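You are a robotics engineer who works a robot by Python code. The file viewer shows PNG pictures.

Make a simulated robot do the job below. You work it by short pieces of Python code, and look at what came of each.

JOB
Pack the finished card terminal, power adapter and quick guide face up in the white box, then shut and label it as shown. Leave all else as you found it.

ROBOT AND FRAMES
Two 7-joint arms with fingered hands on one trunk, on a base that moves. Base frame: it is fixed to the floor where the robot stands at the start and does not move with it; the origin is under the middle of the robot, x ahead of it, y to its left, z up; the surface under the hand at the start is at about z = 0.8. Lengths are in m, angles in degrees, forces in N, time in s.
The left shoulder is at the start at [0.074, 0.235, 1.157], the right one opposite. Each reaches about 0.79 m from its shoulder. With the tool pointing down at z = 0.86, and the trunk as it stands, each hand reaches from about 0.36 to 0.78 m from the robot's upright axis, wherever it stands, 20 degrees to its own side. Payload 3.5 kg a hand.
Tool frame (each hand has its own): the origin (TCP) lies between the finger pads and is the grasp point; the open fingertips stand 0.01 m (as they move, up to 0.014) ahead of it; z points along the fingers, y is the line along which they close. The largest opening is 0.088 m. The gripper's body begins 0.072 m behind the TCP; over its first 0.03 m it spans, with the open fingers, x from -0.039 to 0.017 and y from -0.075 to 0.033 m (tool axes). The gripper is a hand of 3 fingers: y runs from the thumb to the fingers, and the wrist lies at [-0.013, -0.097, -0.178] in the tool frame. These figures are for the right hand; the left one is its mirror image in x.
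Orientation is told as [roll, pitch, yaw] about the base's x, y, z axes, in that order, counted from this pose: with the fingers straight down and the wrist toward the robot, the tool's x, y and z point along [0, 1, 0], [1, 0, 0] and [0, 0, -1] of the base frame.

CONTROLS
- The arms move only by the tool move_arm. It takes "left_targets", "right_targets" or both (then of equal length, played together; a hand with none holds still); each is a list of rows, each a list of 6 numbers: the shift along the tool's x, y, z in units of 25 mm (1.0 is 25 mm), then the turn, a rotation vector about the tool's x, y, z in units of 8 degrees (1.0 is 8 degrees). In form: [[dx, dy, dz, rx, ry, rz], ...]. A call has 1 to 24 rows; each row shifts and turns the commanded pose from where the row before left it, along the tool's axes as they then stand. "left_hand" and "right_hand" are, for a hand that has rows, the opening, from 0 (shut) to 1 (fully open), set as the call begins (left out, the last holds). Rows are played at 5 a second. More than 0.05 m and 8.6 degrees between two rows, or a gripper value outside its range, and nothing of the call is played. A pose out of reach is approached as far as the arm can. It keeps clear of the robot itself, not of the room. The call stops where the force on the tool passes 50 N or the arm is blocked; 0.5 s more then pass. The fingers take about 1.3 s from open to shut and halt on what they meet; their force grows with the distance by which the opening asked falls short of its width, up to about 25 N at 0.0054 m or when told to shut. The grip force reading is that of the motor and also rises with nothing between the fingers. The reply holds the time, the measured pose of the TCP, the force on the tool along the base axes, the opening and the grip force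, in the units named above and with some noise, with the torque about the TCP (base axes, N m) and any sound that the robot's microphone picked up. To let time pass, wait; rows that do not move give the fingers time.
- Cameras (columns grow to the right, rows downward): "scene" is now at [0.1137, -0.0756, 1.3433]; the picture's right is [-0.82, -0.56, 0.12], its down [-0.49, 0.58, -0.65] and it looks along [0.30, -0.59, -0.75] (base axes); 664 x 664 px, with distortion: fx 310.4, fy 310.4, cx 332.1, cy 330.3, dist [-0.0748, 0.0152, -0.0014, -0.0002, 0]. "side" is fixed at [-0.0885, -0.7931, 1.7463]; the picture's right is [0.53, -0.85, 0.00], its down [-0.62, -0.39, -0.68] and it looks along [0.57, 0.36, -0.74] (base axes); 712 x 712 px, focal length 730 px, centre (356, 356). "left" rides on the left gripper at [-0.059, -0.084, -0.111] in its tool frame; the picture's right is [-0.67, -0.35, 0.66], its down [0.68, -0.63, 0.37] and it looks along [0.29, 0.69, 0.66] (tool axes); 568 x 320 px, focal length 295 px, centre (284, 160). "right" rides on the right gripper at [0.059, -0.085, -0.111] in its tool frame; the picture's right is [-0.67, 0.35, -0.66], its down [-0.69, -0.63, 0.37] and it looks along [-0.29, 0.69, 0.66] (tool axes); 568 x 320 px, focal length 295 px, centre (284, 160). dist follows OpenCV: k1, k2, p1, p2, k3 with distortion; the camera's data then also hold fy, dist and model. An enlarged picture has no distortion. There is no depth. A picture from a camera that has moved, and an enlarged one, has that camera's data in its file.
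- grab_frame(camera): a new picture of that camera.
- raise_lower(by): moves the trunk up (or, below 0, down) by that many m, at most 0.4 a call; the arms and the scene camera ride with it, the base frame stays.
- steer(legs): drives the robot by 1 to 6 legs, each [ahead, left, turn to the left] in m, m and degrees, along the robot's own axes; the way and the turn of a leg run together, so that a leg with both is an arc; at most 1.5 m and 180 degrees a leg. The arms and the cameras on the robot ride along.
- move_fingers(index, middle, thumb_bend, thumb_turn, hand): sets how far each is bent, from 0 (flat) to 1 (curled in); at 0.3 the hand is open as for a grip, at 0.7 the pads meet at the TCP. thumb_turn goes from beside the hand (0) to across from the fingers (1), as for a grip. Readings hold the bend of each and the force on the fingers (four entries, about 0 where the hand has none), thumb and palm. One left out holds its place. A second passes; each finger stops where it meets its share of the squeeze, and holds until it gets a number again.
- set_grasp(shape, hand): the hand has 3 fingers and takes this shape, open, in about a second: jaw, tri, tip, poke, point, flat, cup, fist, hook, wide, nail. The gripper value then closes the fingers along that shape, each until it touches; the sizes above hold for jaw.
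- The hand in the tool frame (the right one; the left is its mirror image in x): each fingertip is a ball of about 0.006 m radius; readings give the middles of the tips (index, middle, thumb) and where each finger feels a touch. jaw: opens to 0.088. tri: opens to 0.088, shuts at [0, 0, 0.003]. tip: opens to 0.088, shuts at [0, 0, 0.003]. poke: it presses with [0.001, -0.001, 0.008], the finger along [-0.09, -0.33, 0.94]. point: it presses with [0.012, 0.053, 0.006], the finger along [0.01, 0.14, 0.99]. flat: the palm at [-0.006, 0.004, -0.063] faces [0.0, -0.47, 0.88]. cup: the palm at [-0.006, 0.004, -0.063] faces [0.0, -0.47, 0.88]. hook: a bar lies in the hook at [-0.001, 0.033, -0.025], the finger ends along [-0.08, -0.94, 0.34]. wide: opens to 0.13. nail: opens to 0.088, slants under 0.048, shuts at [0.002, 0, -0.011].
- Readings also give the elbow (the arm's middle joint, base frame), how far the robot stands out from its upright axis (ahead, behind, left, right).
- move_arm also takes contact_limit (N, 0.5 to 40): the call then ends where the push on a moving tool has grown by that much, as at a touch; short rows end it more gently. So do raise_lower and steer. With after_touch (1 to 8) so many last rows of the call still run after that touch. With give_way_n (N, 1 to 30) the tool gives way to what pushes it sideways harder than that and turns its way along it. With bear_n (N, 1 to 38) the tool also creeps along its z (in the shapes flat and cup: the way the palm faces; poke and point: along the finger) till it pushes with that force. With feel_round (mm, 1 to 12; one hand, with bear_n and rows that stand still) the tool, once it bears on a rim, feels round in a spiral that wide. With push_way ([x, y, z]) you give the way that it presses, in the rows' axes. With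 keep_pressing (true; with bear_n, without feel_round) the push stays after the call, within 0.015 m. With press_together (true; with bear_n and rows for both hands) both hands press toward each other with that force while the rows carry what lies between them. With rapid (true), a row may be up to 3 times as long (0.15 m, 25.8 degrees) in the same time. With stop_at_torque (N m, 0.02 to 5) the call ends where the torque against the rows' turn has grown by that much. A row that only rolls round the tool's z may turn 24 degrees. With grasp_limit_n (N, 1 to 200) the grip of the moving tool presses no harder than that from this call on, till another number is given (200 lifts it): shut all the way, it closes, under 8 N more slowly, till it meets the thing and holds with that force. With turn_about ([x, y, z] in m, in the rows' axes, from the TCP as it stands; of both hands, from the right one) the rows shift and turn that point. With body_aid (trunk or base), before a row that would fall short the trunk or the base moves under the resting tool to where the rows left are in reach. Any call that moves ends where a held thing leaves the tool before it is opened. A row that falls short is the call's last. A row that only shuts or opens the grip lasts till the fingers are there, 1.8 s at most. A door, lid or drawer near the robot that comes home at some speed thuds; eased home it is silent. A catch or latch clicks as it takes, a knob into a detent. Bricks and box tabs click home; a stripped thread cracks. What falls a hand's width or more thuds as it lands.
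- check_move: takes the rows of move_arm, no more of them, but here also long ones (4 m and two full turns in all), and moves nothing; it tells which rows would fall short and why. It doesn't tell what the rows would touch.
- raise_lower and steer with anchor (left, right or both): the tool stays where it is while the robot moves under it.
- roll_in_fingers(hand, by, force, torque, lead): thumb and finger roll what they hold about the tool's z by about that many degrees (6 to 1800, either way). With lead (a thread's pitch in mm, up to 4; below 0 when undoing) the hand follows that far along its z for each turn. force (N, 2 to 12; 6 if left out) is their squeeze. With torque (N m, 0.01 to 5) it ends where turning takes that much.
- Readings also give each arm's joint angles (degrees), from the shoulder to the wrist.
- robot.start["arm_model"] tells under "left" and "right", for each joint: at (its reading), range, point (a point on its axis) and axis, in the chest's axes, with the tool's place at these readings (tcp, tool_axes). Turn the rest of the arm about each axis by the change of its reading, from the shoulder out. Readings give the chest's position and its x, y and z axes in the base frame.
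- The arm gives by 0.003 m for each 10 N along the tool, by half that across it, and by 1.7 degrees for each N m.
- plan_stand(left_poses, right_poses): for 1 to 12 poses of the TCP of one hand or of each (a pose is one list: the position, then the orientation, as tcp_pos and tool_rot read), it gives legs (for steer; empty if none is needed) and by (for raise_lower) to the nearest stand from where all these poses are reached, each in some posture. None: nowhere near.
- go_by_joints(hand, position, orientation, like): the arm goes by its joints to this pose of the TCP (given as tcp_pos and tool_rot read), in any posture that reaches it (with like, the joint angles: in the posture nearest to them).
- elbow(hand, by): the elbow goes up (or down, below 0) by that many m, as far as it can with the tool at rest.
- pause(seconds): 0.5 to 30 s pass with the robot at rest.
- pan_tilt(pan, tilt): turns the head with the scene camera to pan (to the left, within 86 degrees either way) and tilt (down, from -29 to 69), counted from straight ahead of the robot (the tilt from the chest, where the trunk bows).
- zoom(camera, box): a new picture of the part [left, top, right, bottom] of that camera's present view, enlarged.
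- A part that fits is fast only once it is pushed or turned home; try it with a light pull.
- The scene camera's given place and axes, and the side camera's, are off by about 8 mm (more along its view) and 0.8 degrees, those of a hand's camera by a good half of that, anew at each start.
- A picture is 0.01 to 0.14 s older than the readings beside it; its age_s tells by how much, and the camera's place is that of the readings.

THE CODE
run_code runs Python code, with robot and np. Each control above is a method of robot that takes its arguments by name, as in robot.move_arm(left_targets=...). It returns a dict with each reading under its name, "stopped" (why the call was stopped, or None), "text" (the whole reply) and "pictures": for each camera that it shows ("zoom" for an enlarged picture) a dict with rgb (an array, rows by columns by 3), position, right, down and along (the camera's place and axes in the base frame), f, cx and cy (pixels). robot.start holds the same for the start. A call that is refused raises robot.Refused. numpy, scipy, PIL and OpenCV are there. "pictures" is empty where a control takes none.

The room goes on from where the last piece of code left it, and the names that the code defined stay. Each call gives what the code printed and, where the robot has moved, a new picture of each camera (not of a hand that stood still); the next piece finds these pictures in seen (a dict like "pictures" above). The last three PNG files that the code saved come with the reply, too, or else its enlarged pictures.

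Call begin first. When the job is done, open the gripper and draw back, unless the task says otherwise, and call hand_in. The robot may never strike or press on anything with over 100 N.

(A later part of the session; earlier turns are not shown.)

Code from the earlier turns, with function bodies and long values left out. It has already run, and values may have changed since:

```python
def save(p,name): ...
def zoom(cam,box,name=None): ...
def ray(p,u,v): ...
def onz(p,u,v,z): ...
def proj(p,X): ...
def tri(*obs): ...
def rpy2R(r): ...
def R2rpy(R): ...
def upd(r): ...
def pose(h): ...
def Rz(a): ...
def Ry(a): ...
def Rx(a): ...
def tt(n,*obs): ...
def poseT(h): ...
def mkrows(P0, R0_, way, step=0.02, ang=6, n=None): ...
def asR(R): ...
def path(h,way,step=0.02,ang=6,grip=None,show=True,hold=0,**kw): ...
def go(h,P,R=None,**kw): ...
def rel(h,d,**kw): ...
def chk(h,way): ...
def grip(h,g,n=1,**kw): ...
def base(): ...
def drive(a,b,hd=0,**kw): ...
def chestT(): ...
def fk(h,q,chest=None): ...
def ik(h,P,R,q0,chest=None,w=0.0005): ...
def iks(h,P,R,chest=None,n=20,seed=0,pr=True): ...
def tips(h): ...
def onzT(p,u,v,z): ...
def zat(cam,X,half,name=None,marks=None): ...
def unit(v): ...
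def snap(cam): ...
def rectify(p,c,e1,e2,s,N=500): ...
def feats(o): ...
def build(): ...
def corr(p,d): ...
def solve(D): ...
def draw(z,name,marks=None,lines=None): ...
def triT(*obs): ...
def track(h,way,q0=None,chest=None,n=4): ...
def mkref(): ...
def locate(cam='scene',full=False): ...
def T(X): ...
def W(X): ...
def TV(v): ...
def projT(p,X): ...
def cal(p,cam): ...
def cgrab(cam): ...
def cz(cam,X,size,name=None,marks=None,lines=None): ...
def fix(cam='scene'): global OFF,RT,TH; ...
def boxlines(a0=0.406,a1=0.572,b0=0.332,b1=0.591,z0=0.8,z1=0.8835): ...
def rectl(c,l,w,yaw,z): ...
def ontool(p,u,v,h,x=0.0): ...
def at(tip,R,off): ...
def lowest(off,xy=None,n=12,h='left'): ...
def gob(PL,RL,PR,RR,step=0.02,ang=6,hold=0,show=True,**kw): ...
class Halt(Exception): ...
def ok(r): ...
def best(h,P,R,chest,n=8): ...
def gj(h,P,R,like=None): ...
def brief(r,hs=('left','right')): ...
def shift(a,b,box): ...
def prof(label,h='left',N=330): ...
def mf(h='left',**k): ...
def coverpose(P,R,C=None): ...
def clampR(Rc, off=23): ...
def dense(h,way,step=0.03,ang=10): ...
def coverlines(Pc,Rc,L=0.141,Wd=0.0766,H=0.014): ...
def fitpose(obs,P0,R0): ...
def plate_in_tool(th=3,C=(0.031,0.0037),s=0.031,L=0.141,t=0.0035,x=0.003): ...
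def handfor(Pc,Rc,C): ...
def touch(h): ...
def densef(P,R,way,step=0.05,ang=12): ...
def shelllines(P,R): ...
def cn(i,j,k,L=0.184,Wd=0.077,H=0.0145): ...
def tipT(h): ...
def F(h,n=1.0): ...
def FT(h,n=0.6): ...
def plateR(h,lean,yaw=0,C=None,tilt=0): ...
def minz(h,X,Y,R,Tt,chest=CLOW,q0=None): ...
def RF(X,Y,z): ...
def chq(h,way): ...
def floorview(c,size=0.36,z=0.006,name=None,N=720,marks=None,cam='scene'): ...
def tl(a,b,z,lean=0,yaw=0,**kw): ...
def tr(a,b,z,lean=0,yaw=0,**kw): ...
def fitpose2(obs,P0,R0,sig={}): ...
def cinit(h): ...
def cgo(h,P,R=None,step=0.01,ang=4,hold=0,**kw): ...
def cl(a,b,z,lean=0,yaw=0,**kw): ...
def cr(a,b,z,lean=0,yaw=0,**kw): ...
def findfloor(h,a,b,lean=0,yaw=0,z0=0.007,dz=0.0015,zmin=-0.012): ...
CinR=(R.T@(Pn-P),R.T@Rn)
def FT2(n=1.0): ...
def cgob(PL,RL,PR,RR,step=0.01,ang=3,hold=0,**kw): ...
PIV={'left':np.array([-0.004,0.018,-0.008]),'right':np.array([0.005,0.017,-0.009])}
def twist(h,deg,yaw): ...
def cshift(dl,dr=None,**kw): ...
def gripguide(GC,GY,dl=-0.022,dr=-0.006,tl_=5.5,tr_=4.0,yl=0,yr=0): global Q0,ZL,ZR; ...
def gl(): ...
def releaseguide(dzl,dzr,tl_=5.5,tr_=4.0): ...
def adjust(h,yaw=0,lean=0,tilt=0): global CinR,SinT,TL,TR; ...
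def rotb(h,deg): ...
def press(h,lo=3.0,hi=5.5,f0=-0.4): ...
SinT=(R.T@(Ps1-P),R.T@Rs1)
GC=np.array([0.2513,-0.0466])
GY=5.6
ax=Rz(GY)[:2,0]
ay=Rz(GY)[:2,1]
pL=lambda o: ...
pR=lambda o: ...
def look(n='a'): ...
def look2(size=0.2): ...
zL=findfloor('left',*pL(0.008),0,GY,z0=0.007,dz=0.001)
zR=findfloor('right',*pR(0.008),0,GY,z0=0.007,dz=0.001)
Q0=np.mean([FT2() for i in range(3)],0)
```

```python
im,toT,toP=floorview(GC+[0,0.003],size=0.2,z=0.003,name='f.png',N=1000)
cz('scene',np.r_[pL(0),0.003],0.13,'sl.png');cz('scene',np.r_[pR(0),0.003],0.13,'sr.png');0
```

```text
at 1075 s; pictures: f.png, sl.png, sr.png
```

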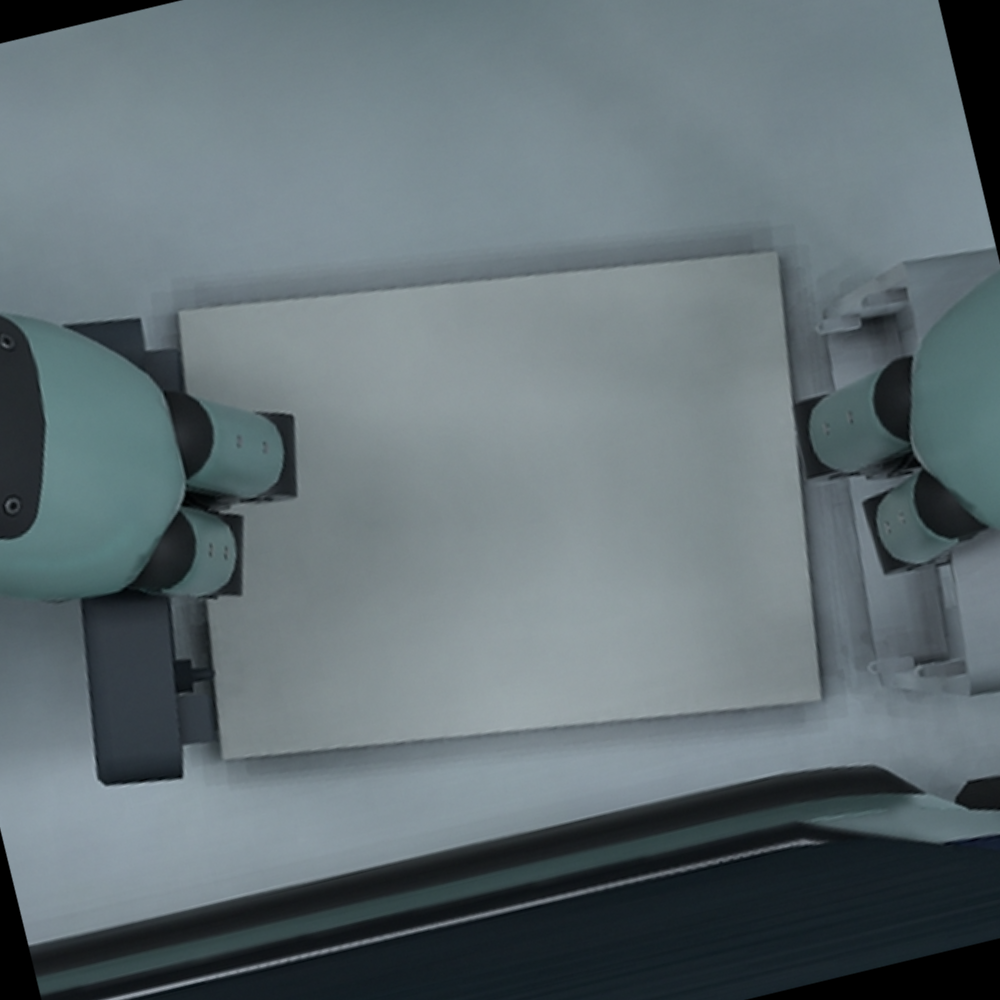

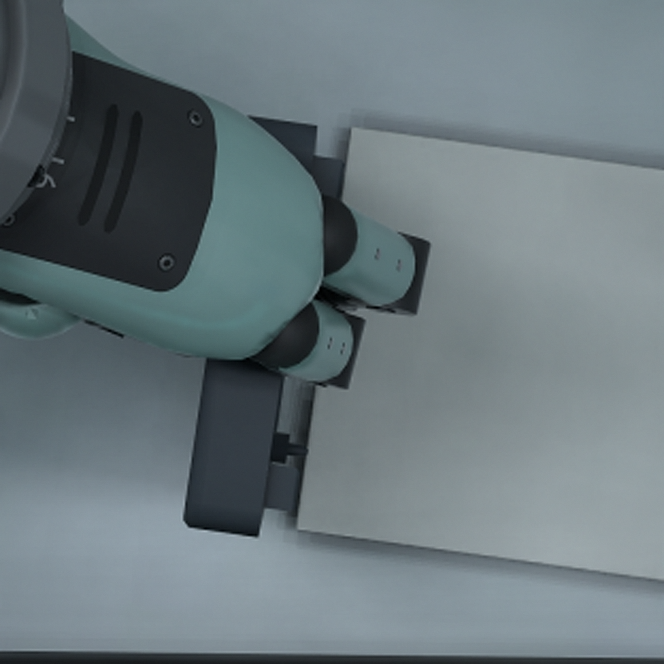

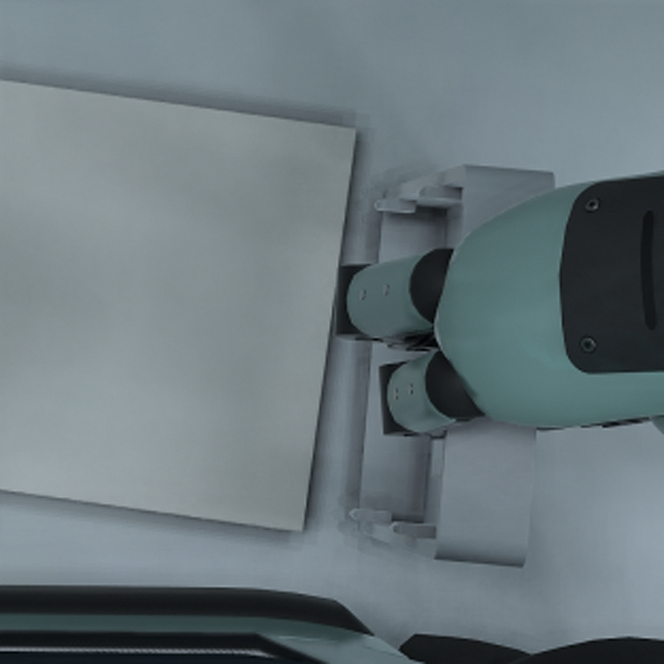

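```python
cz('right',np.r_[pL(0),0.02],0.1,'r.png');cz('left',np.r_[pL(0)-ax*0.04,0.01],0.06,'l.png');cz('side',np.r_[pL(0),0.05],0.3,'sd.png')
print(cgrab('scene')['position'],T(cgrab('scene')['position']))
```

```text
[ 0.2389 -0.0882  0.9936] [0.2523 0.0221 0.9936]
at 1075 s; pictures: r.png, l.png, sd.png
```

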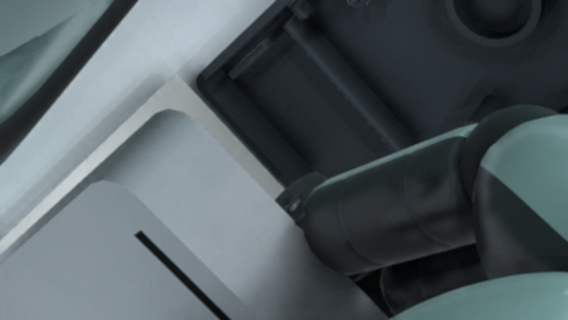

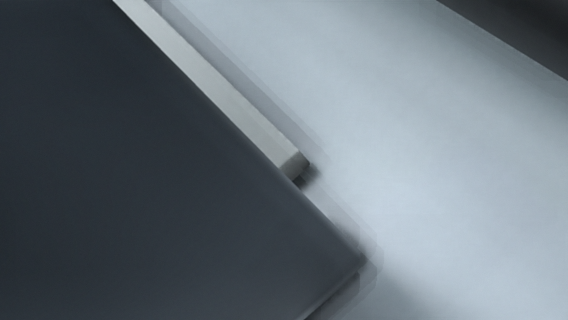

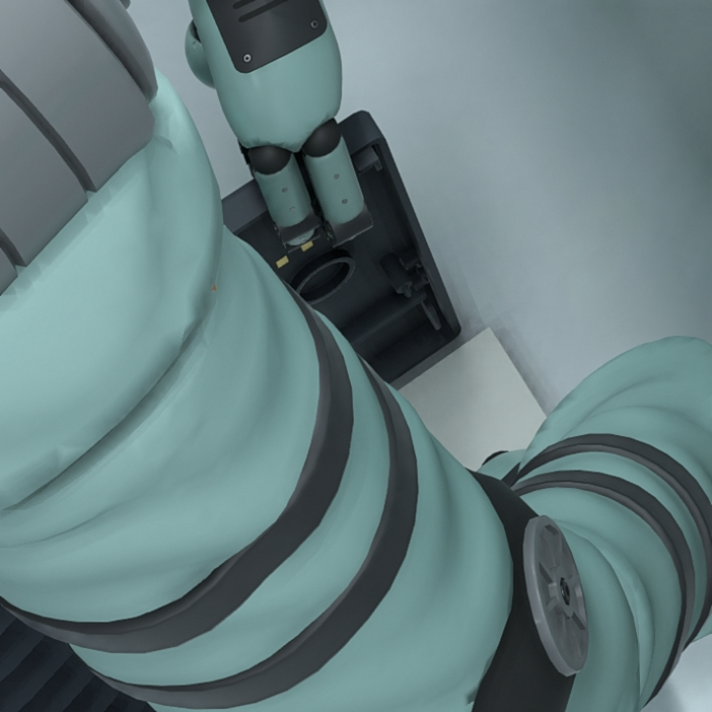

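```python
ay3=np.r_[ay,0]
ok(cshift(-ay3*0.0075+[0,0,-0.0003],ay3*0.009+[0,0,-0.0003],step=0.002))
print((FT2()-Q0).round(2))
for i in range(3):
    ok(cgob(*twist('left',1.5,GY),*twist('right',1.2,GY),ang=1))
    print((FT2()-Q0).round(2))
im,toT,toP=floorview(GC+[0,0.003],size=0.2,z=0.003,name='f.png',N=1000)
cz('left',np.r_[pL(0)-ax*0.04,0.01],0.06,'l.png');cz('right',np.r_[pR(0)-ax*0.04,0.01],0.06,'r.png');0
```

```text
[[ 0.01  0.37  0.07  0.03  0.02  0.03  0.  ]
 [ 1.   -1.19  0.2   0.01  0.02 -0.01 -0.1 ]]
[[-0.16  0.73 -0.13  0.09 -0.01 -0.01  0.5 ]
 [ 0.14 -1.48  0.5  -0.01  0.04 -0.02  0.4 ]]
[[ 0.83  1.2   0.17  0.13 -0.02 -0.02  1.4 ]
 [ 1.06 -0.38 -0.1  -0.1  -0.   -0.01  1.3 ]]
[[ 0.08  1.4   0.17  0.2   0.03  0.05  2.1 ]
 [-0.03 -1.34  0.4  -0.11 -0.02 -0.02  1.7 ]]
at 1083 s; pictures: scene, right, left, side, f.png, l.png, r.png
```

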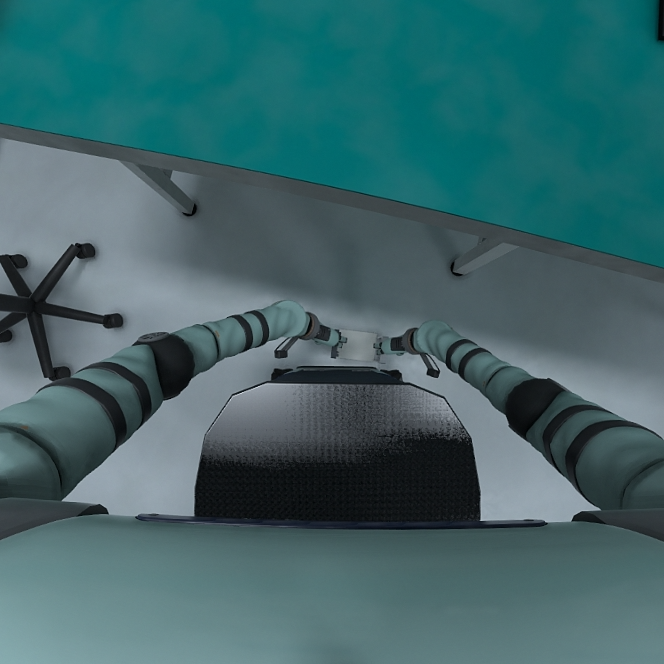

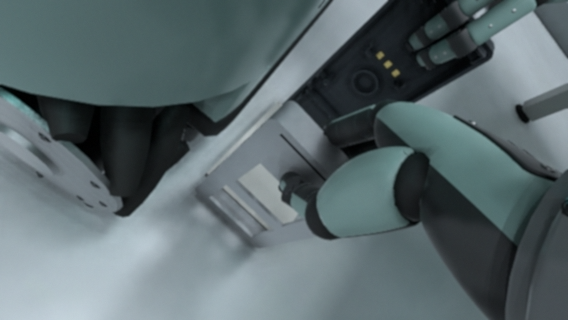

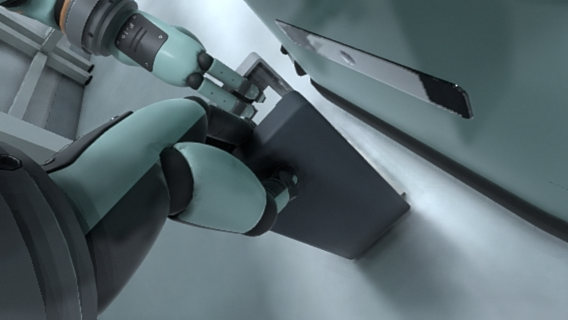

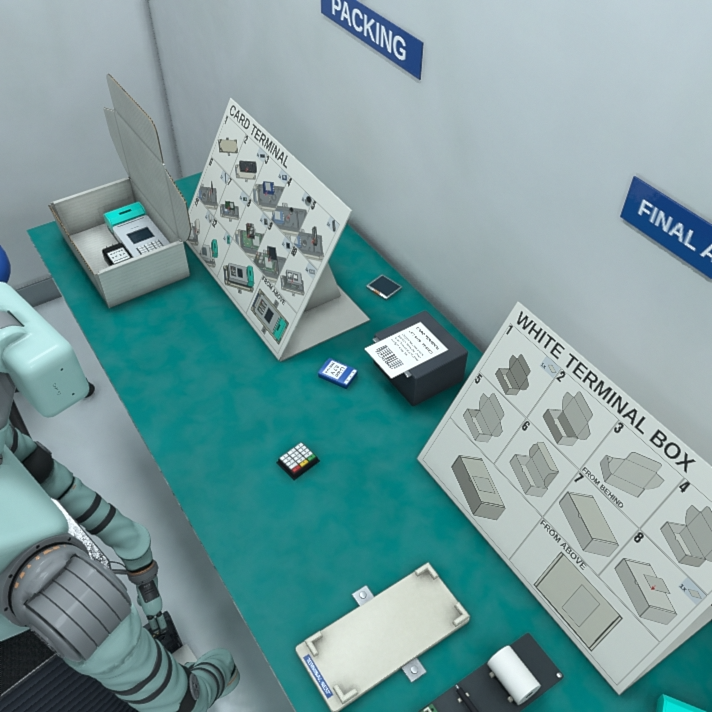

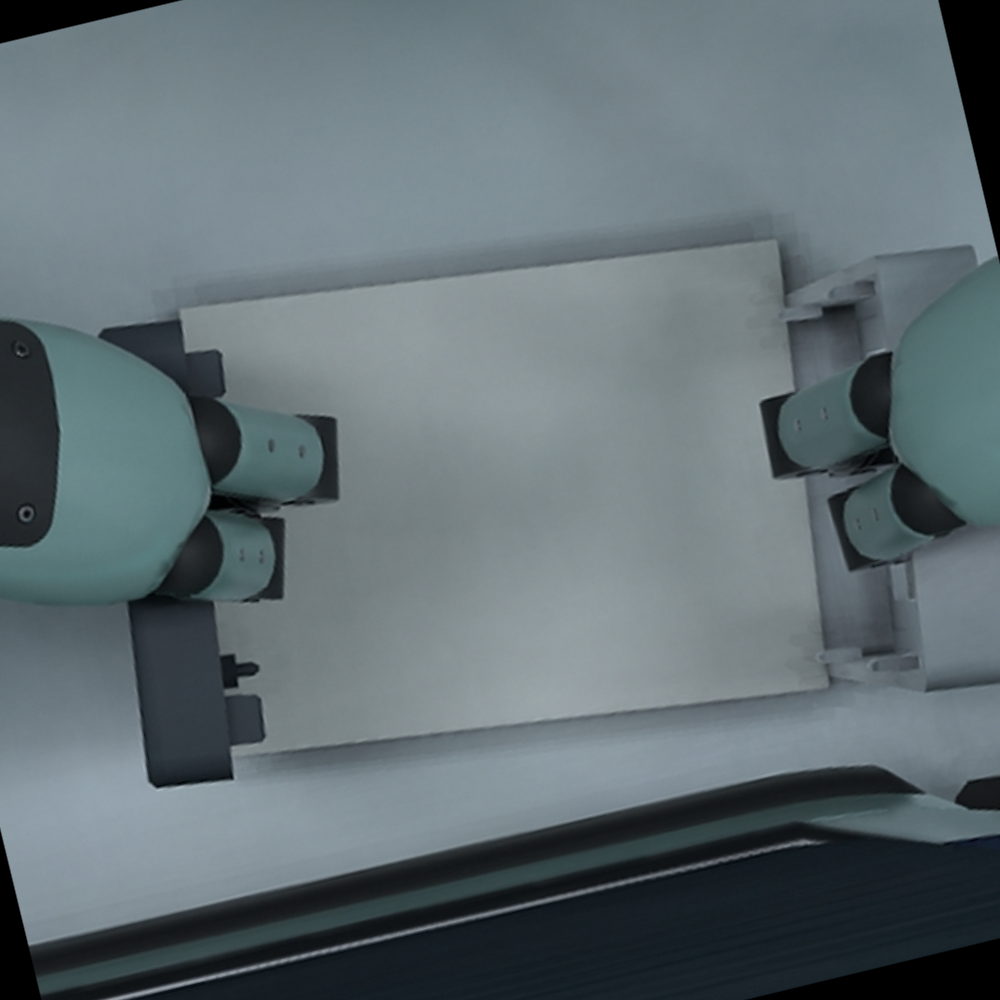

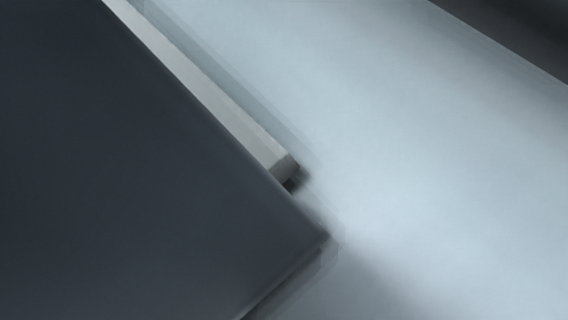

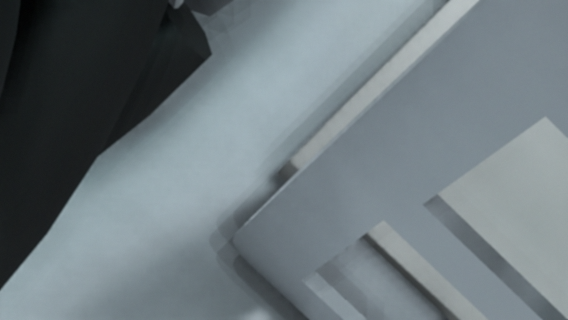

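```python
ok(cshift(np.array([0,0,-0.0005])))
print((FT2()-Q0).round(2))
for i in range(2):
    ok(cgob(*twist('left',1.4,GY),*twist('right',1.2,GY),ang=1))
    print((FT2(2)-Q0).round(2))
im,toT,toP=floorview(GC+[0,0.003],size=0.2,z=0.003,name='f.png',N=1000)
cz('left',np.r_[pL(0)-ax*0.04,0.01],0.06,'l.png');cz('right',np.r_[pR(0)-ax*0.04,0.01],0.06,'r.png');0
```

```text
[[-0.55  1.33 -0.03  0.17 -0.01 -0.03  2.3 ]
 [ 0.39 -2.25  0.8  -0.13 -0.02 -0.05  1.9 ]]
[[ 0.64  2.33  0.47  0.22  0.03  0.04  2.7 ]
 [ 0.18 -2.02  0.7  -0.17 -0.04 -0.02  1.7 ]]
[[ 0.41  2.33  0.37  0.21  0.05  0.01  3.2 ]
 [ 0.77 -1.63 -0.7  -0.17  0.02 -0.03  1.8 ]]
at 1090 s; pictures: scene, side, f.png, l.png, r.png
```

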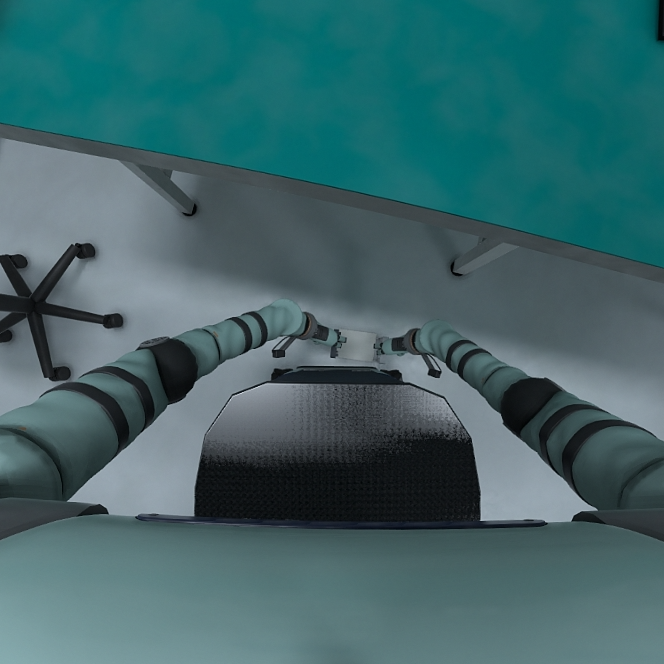

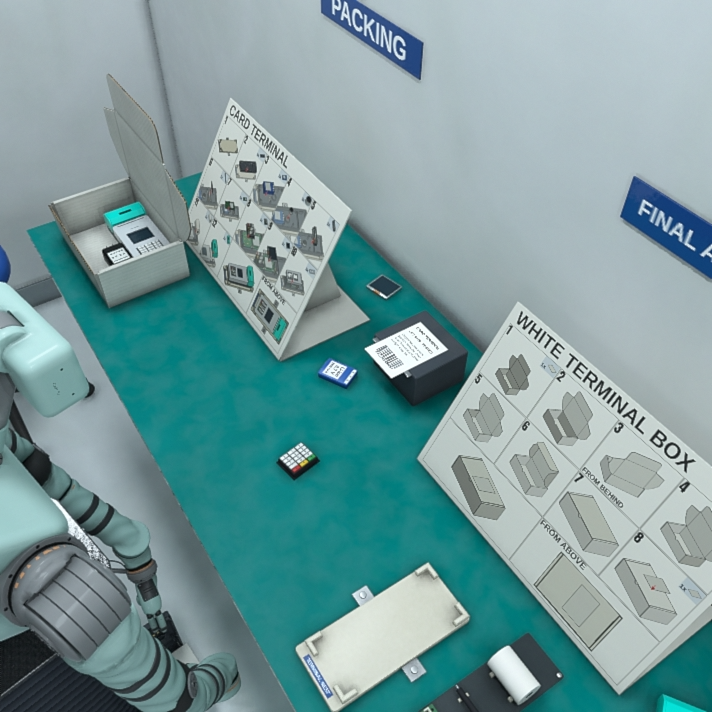

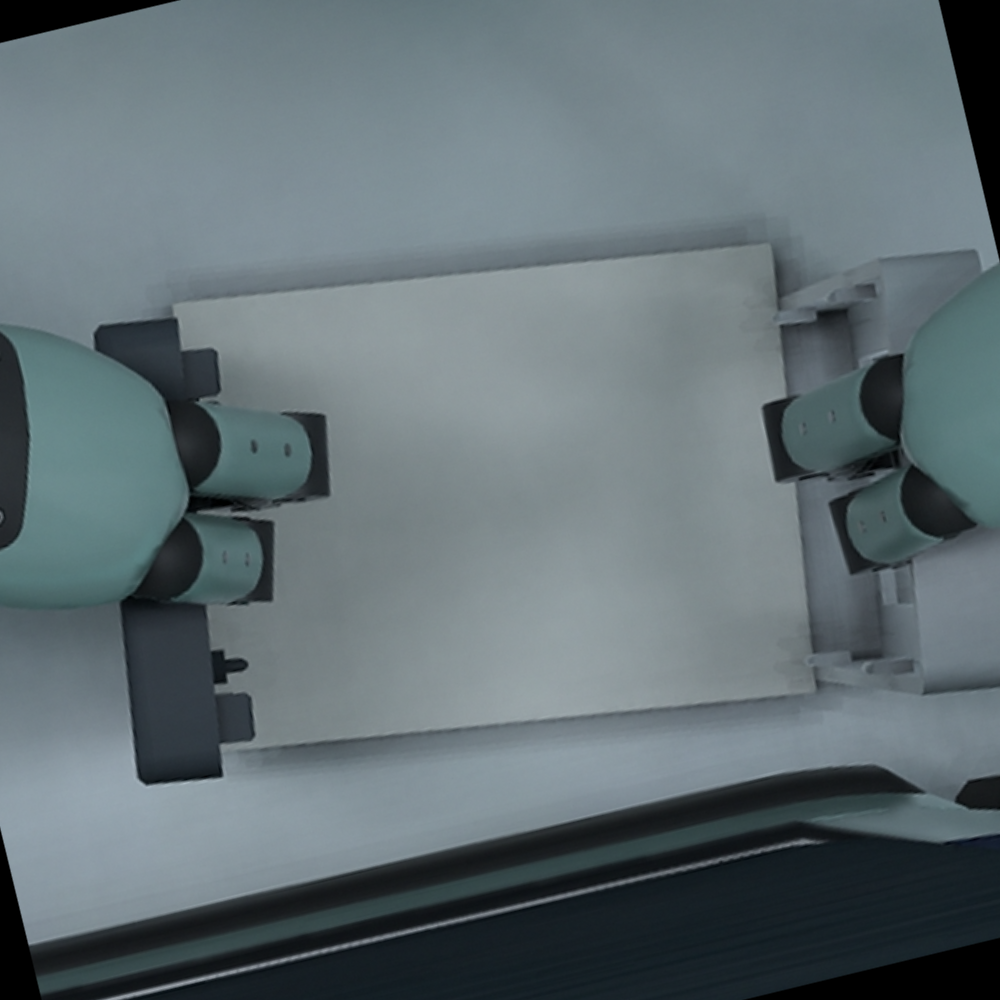

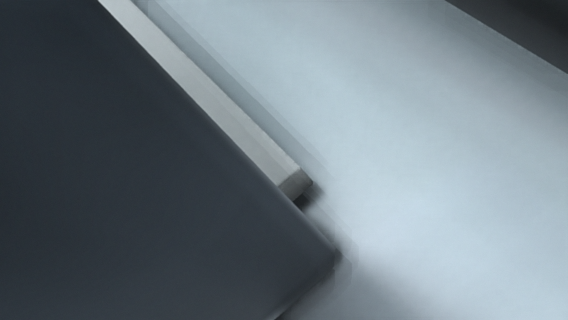

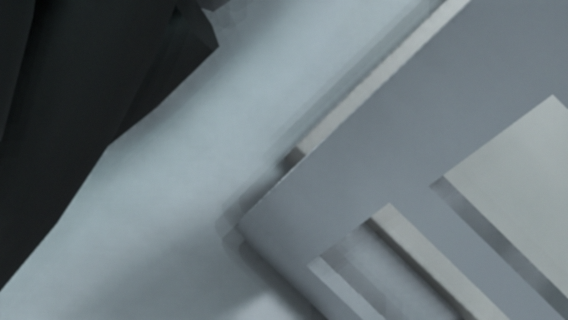

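```python
for i in range(4):
    q=FT2()-Q0;print(q.round(2))
    dL=-0.0005 if q[0,2]<1.0 else 0;dR=-0.0005 if q[1,2]<1.0 else 0
    if dL==0 and dR==0: break
    ok(cshift(np.array([0,0,dL]),np.array([0,0,dR])))
ok(cshift(np.array([0,0,0.02]),step=0.002))
print((FT2(2)-Q0).round(2))
im,toT,toP=floorview(GC+[0,0.003],size=0.2,z=0.023,name='f.png',N=1000)
cz('left',np.r_[pL(0)-ax*0.04,0.02],0.1,'l.png');cz('right',np.r_[pR(0)-ax*0.04,0.02],0.1,'r.png');0
```

```text
[[ 0.27  1.93  0.17  0.21  0.05  0.04  3.2 ]
 [ 0.95 -1.32  1.2  -0.18  0.   -0.02  1.8 ]]
[[ 1.08  2.09  2.87  0.16  0.11  0.04  3.9 ]
 [ 0.47 -1.    1.   -0.16  0.01 -0.05  1.7 ]]
[[-0.57  2.31  2.57  0.16  0.06  0.01  3.9 ]
 [ 0.48 -2.2   0.7  -0.15  0.02 -0.04  2.1 ]]
[[ 0.27  1.93  2.57  0.17  0.06  0.05  4.  ]
 [ 0.61 -2.7   0.   -0.17  0.02  0.03  2.1 ]]
[[-0.33  1.1  -0.03  0.19  0.03  0.02  2.1 ]
 [-0.85 -1.72  1.1  -0.15  0.02 -0.01  1.9 ]]
at 1101 s; pictures: scene, right, left, side, f.png, l.png, r.png
```

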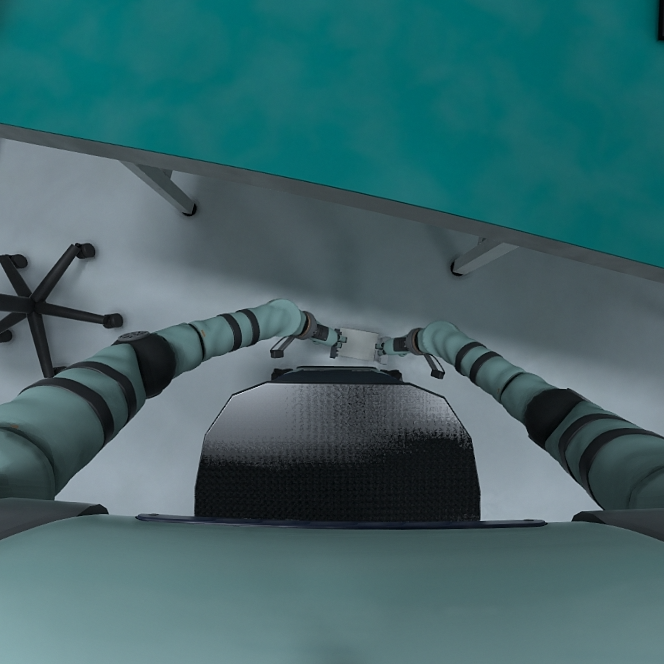

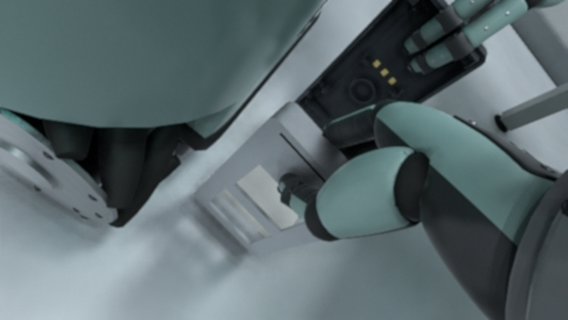

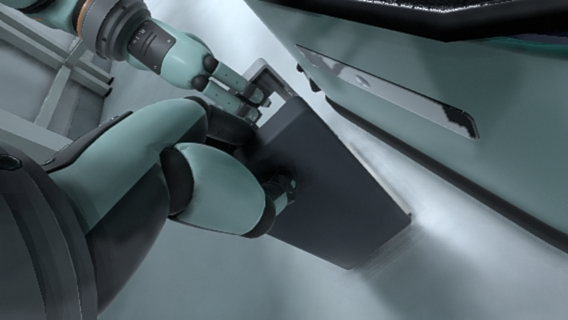

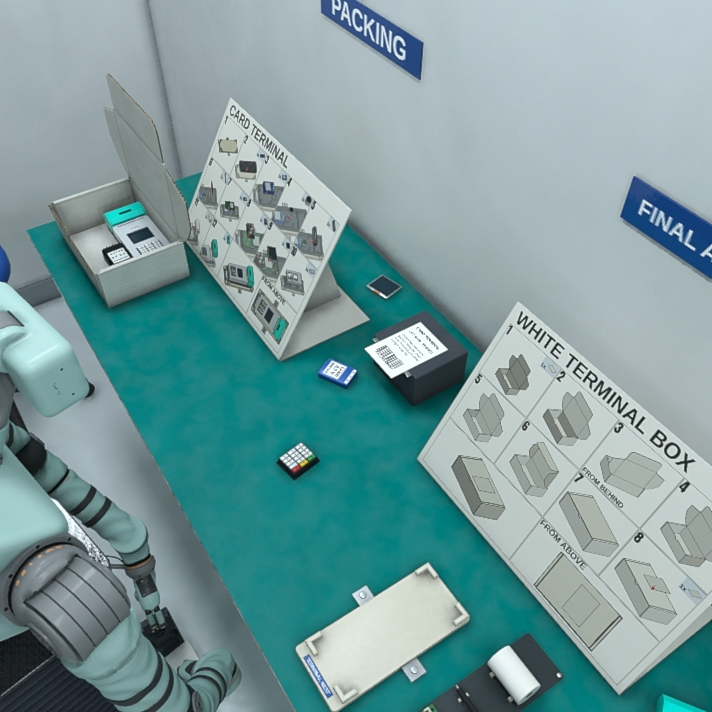

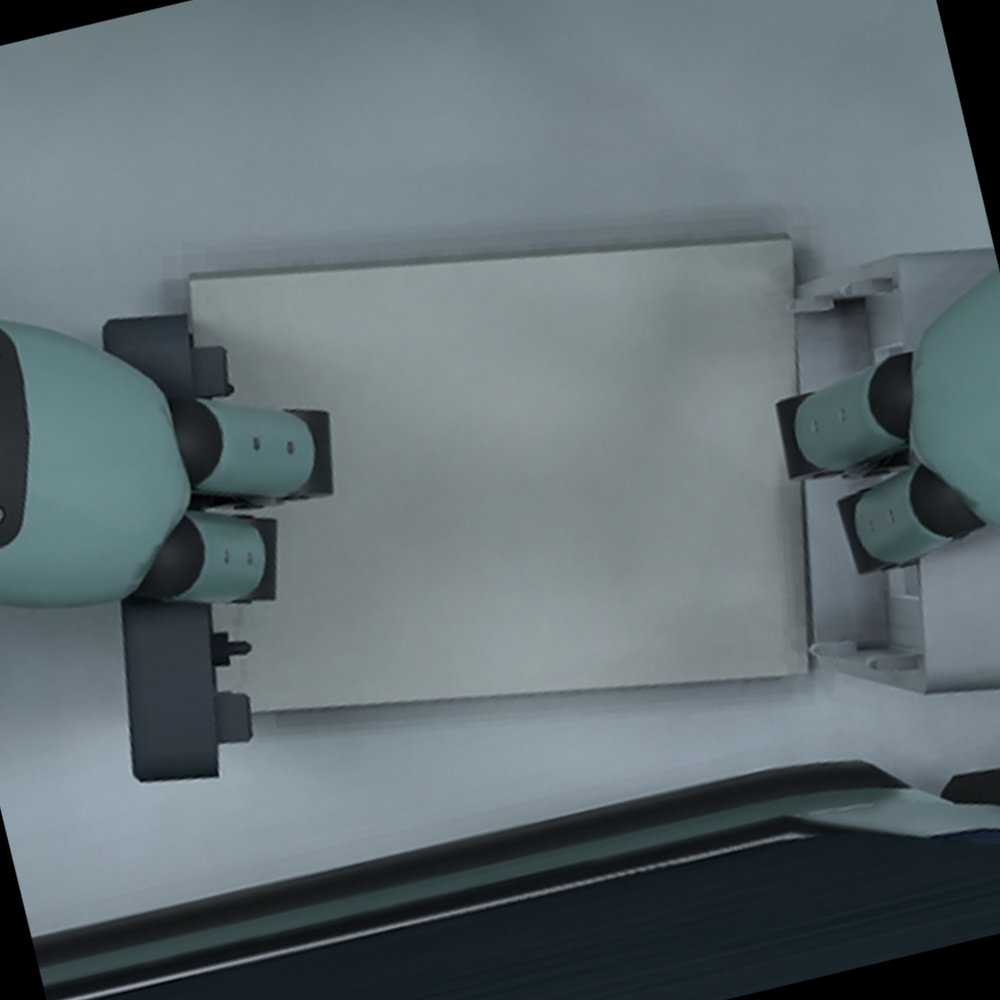

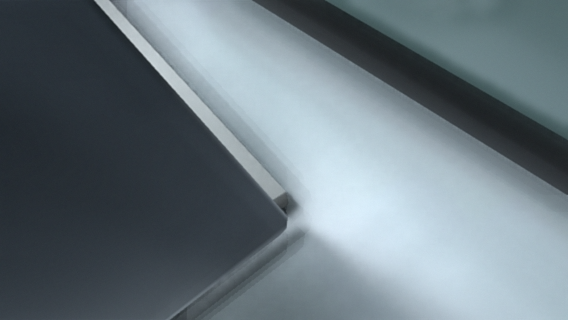

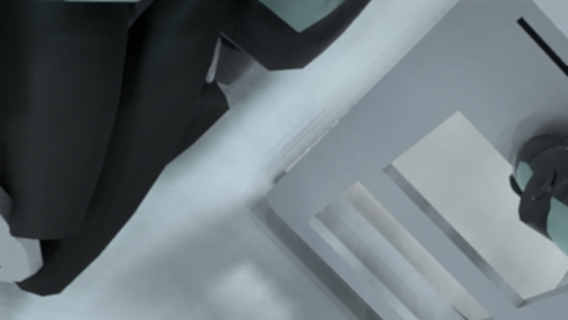

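```python
for i in range(2):
    ok(cshift(np.array([0,0,0.02]),step=0.002))
    q=FT2(1)-Q0;print(q.round(2))
    if q[0,3]<0.08: break
im,toT,toP=floorview(GC+[0,0.003],size=0.2,z=0.063,name='f.png',N=1000)
cz('left',np.r_[pL(0),0.04],0.16,'l.png');cz('right',np.r_[pR(0),0.04],0.16,'r.png');0
```

```text
[[ 0.06  0.73 -0.13 -0.04 -0.01  0.   -1.  ]
 [ 0.48 -0.32 -0.4  -0.02  0.02  0.    0.3 ]]
at 1105 s; pictures: scene, right, left, side, f.png, l.png, r.png
```

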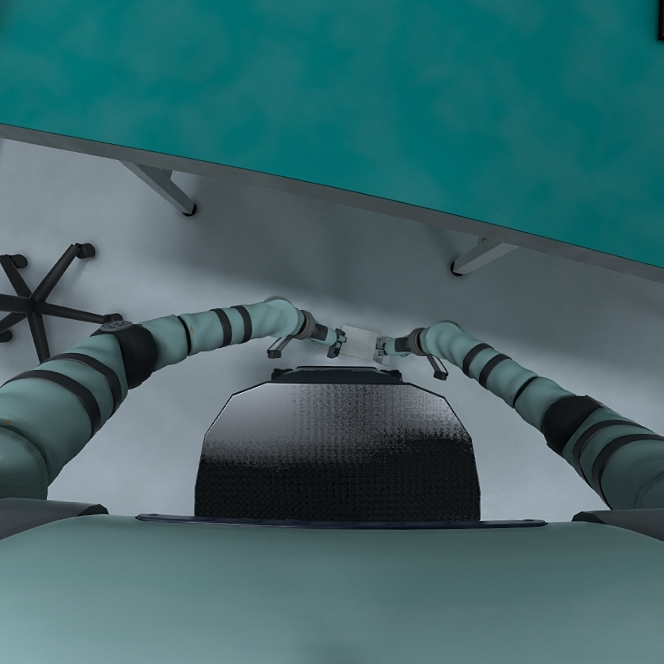

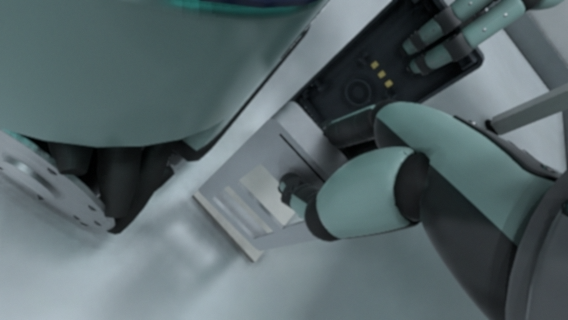

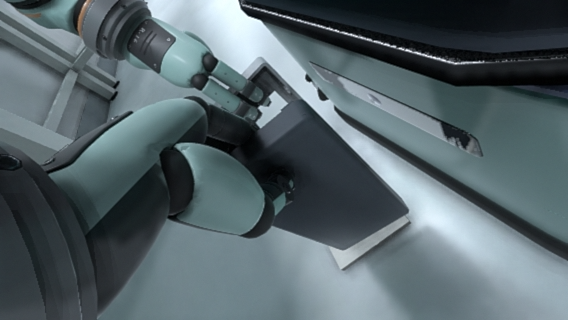

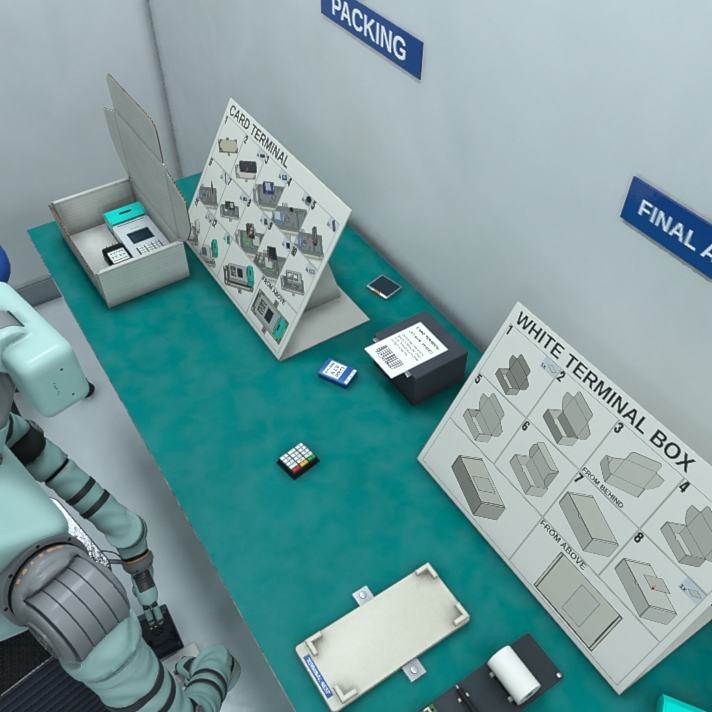

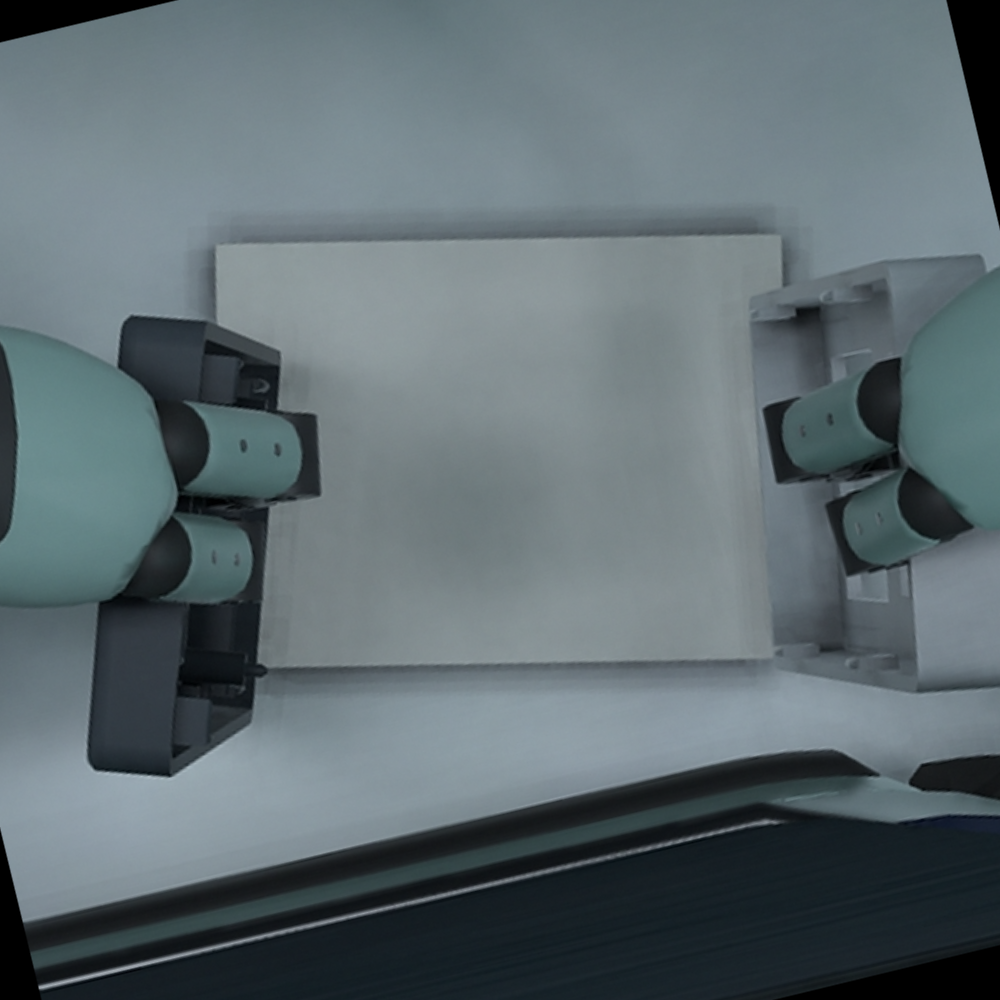

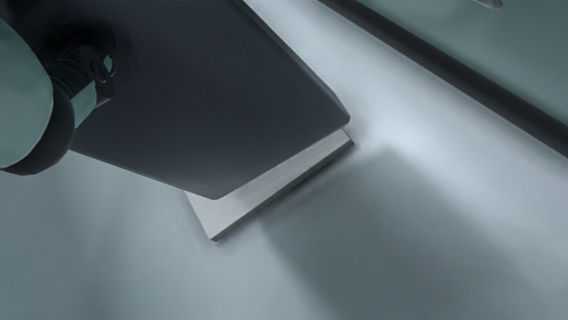

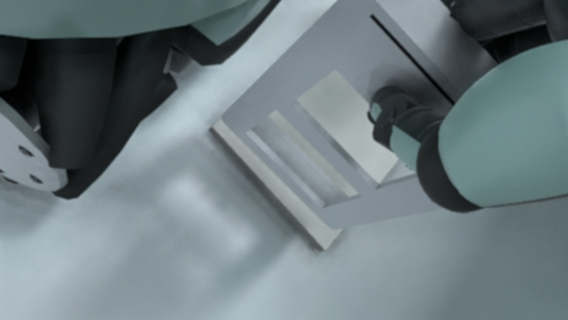

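```python
print(poseT('left')[0],poseT('right')[0],tipT('left'),tipT('right'),PIV)
im,toT,toP=floorview(GC+[0,0.003],size=0.2,z=0.006,name='f.png',N=1000)
cl(*pL(0.012),0.043,0,0);cr(*pR(0.012),0.043,0,0)
im,toT,toP=floorview(GC+[0,0.003],size=0.2,z=0.006,name='f.png',N=1000)
print(toT(0,0))
```

```text
[0.2448 0.0473 0.1932] [ 0.2586 -0.1387  0.1532] [ 0.2448 -0.006   0.0477] [ 0.2523 -0.0939  0.0452] {'left': array([-0.004,  0.018, -0.008]), 'right': array([ 0.005,  0.017, -0.009])}
[0.3512 0.0563]
at 1108 s; pictures: scene, right, left, side, f.png
```

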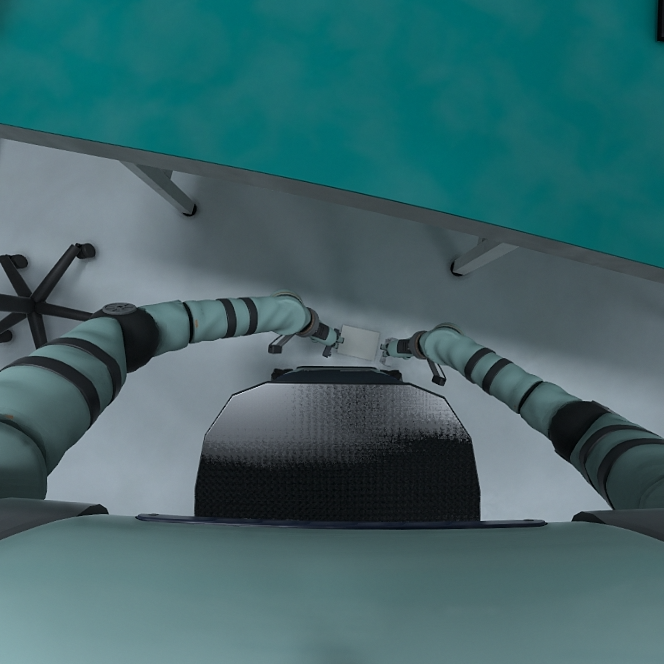

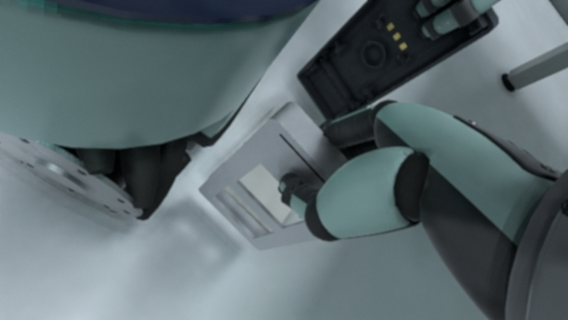

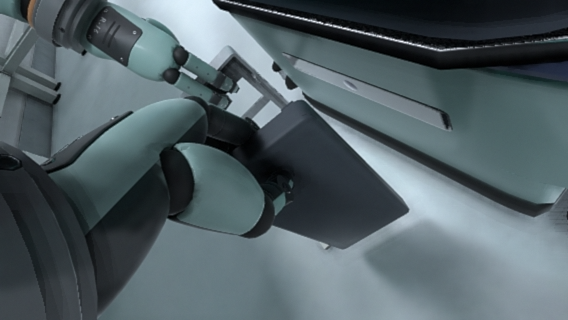

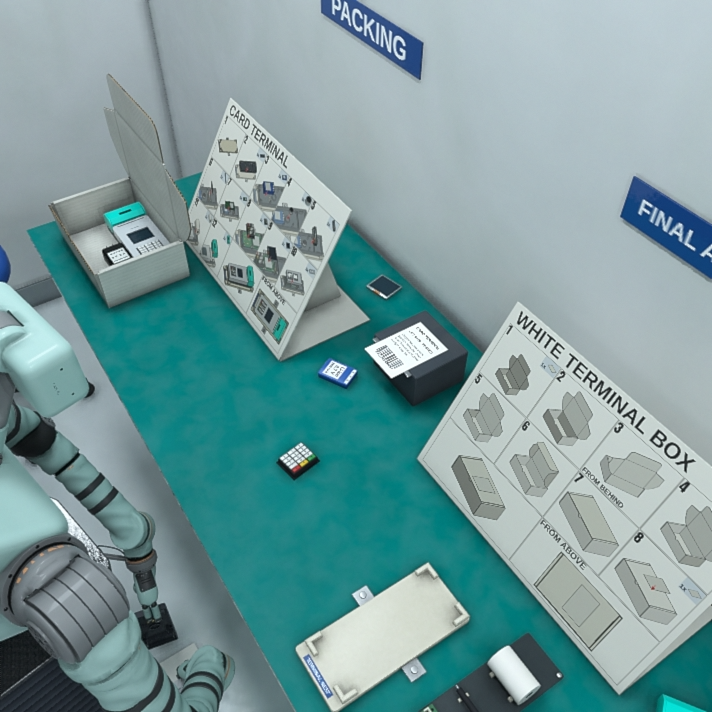

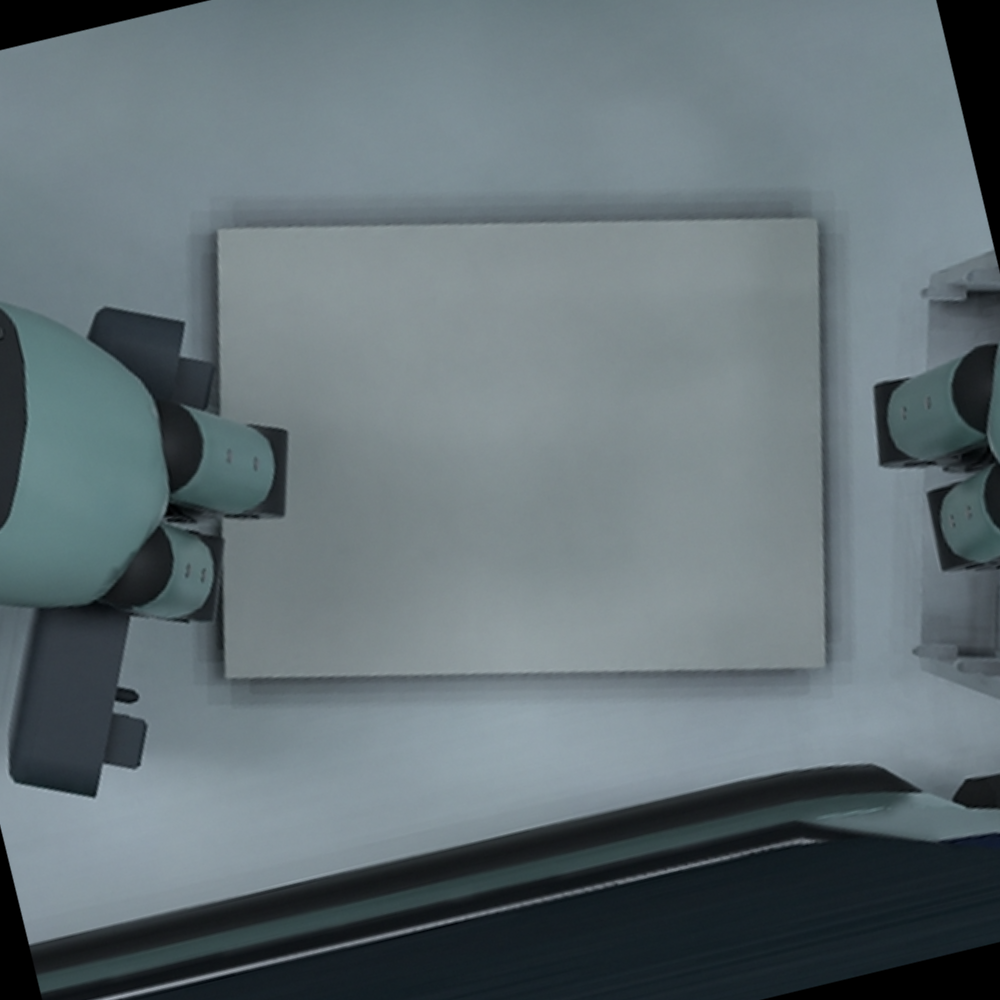

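```python
GC=np.array([0.2627,-0.0513]);GY=1.05
ax=np.array([np.cos(np.radians(GY)),np.sin(np.radians(GY))]);ay=np.array([-ax[1],ax[0]]);ay3=np.r_[ay,0];ax3=np.r_[ax,0]
adjust('left',-10,0);adjust('right',-1,0)
dl=dr=0
cl(*pL(0.012),0.03,0,GY);cr(*pR(0.012),0.03,0,GY)
r=upd(robot.pause(seconds=0.5));print(r['text'])
look2()
```

```text
t: 1110.0
left_tcp_pos: [0.2629, -0.0627, 0.1831]
left_tool_rot: [-5.7, 6.5, -108.9]
left_wrist_force: [0.2, -0.1, 0.2]
left_mean force: [-0.03, 0.19, -0.81]
left_torque: [0.0, -0.02, 0.01]
left_finger_gap: 0.0005
left_gripper_force: 8.6
left_shape: fingers
left_bend: [0.53, 0.49, 0.82, 1.0]
left_finger forces: [7.6, 0.8, 0.0, 0.0, 8.2, 0.0]
left_fingertips: [[-0.0052, 0.0246, 0.0015], [0.0102, 0.0283, 0.0039], [-0.0032, 0.0136, -0.0078]]
left_touch: [[-0.0054, 0.0205, 0.0029], [0.0105, 0.023, 0.0029], [-0.0035, 0.018, -0.0086]]
left_joint angles: [52.6, 20.9, -82.9, 57.9, 79.5, -27.9, -47.9]
left_elbow: [0.2849, 0.1855, 0.5877]
right_tcp_pos: [0.1729, -0.2563, 0.1426]
right_tool_rot: [8.1, 13.2, 73.5]
right_wrist_force: [0.4, 0.1, -1.0]
right_mean force: [0.22, -0.38, -0.25]
right_torque: [-0.03, -0.01, 0.0]
right_finger_gap: 0.0018
right_gripper_force: 9.7
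right_shape: fingers
right_bend: [0.52, 0.53, 0.83, 1.0]
right_finger forces: [6.7, 3.2, 0.1, 0.0, 10.1, 0.0]
right_fingertips: [[0.0063, 0.0261, 0.0035], [-0.0101, 0.026, 0.0037], [0.005, 0.013, -0.007]]
right_touch: [[0.0091, 0.0287, -0.0323], [-0.0095, 0.021, 0.0052], [0.0036, 0.017, -0.0082]]
right_joint angles: [29.8, 25.8, -50.2, 56.8, 71.9, -36.5, -62.7]
right_elbow: [0.0525, -0.395, 0.5744]
trunk travel left (down, up): [0.0, 0.455]
robot x, y, heading: [-0.0623, -0.0254, -12.2]
stands out: [0.424, 0.252, 0.352, 0.413]
chest position: [0.0643, -0.0532, 0.8845]
chest axes: [[0.8368, -0.1827, -0.5162], [0.2135, 0.9769, 0.0004], [0.5042, -0.1106, 0.8565]]
head pan, tilt: [0.1, 58.0]
stops so far: 1, the hardest at 51 N
at 1110 s; pictures: scene, right, left, side, s.png, l.png, r.png
```

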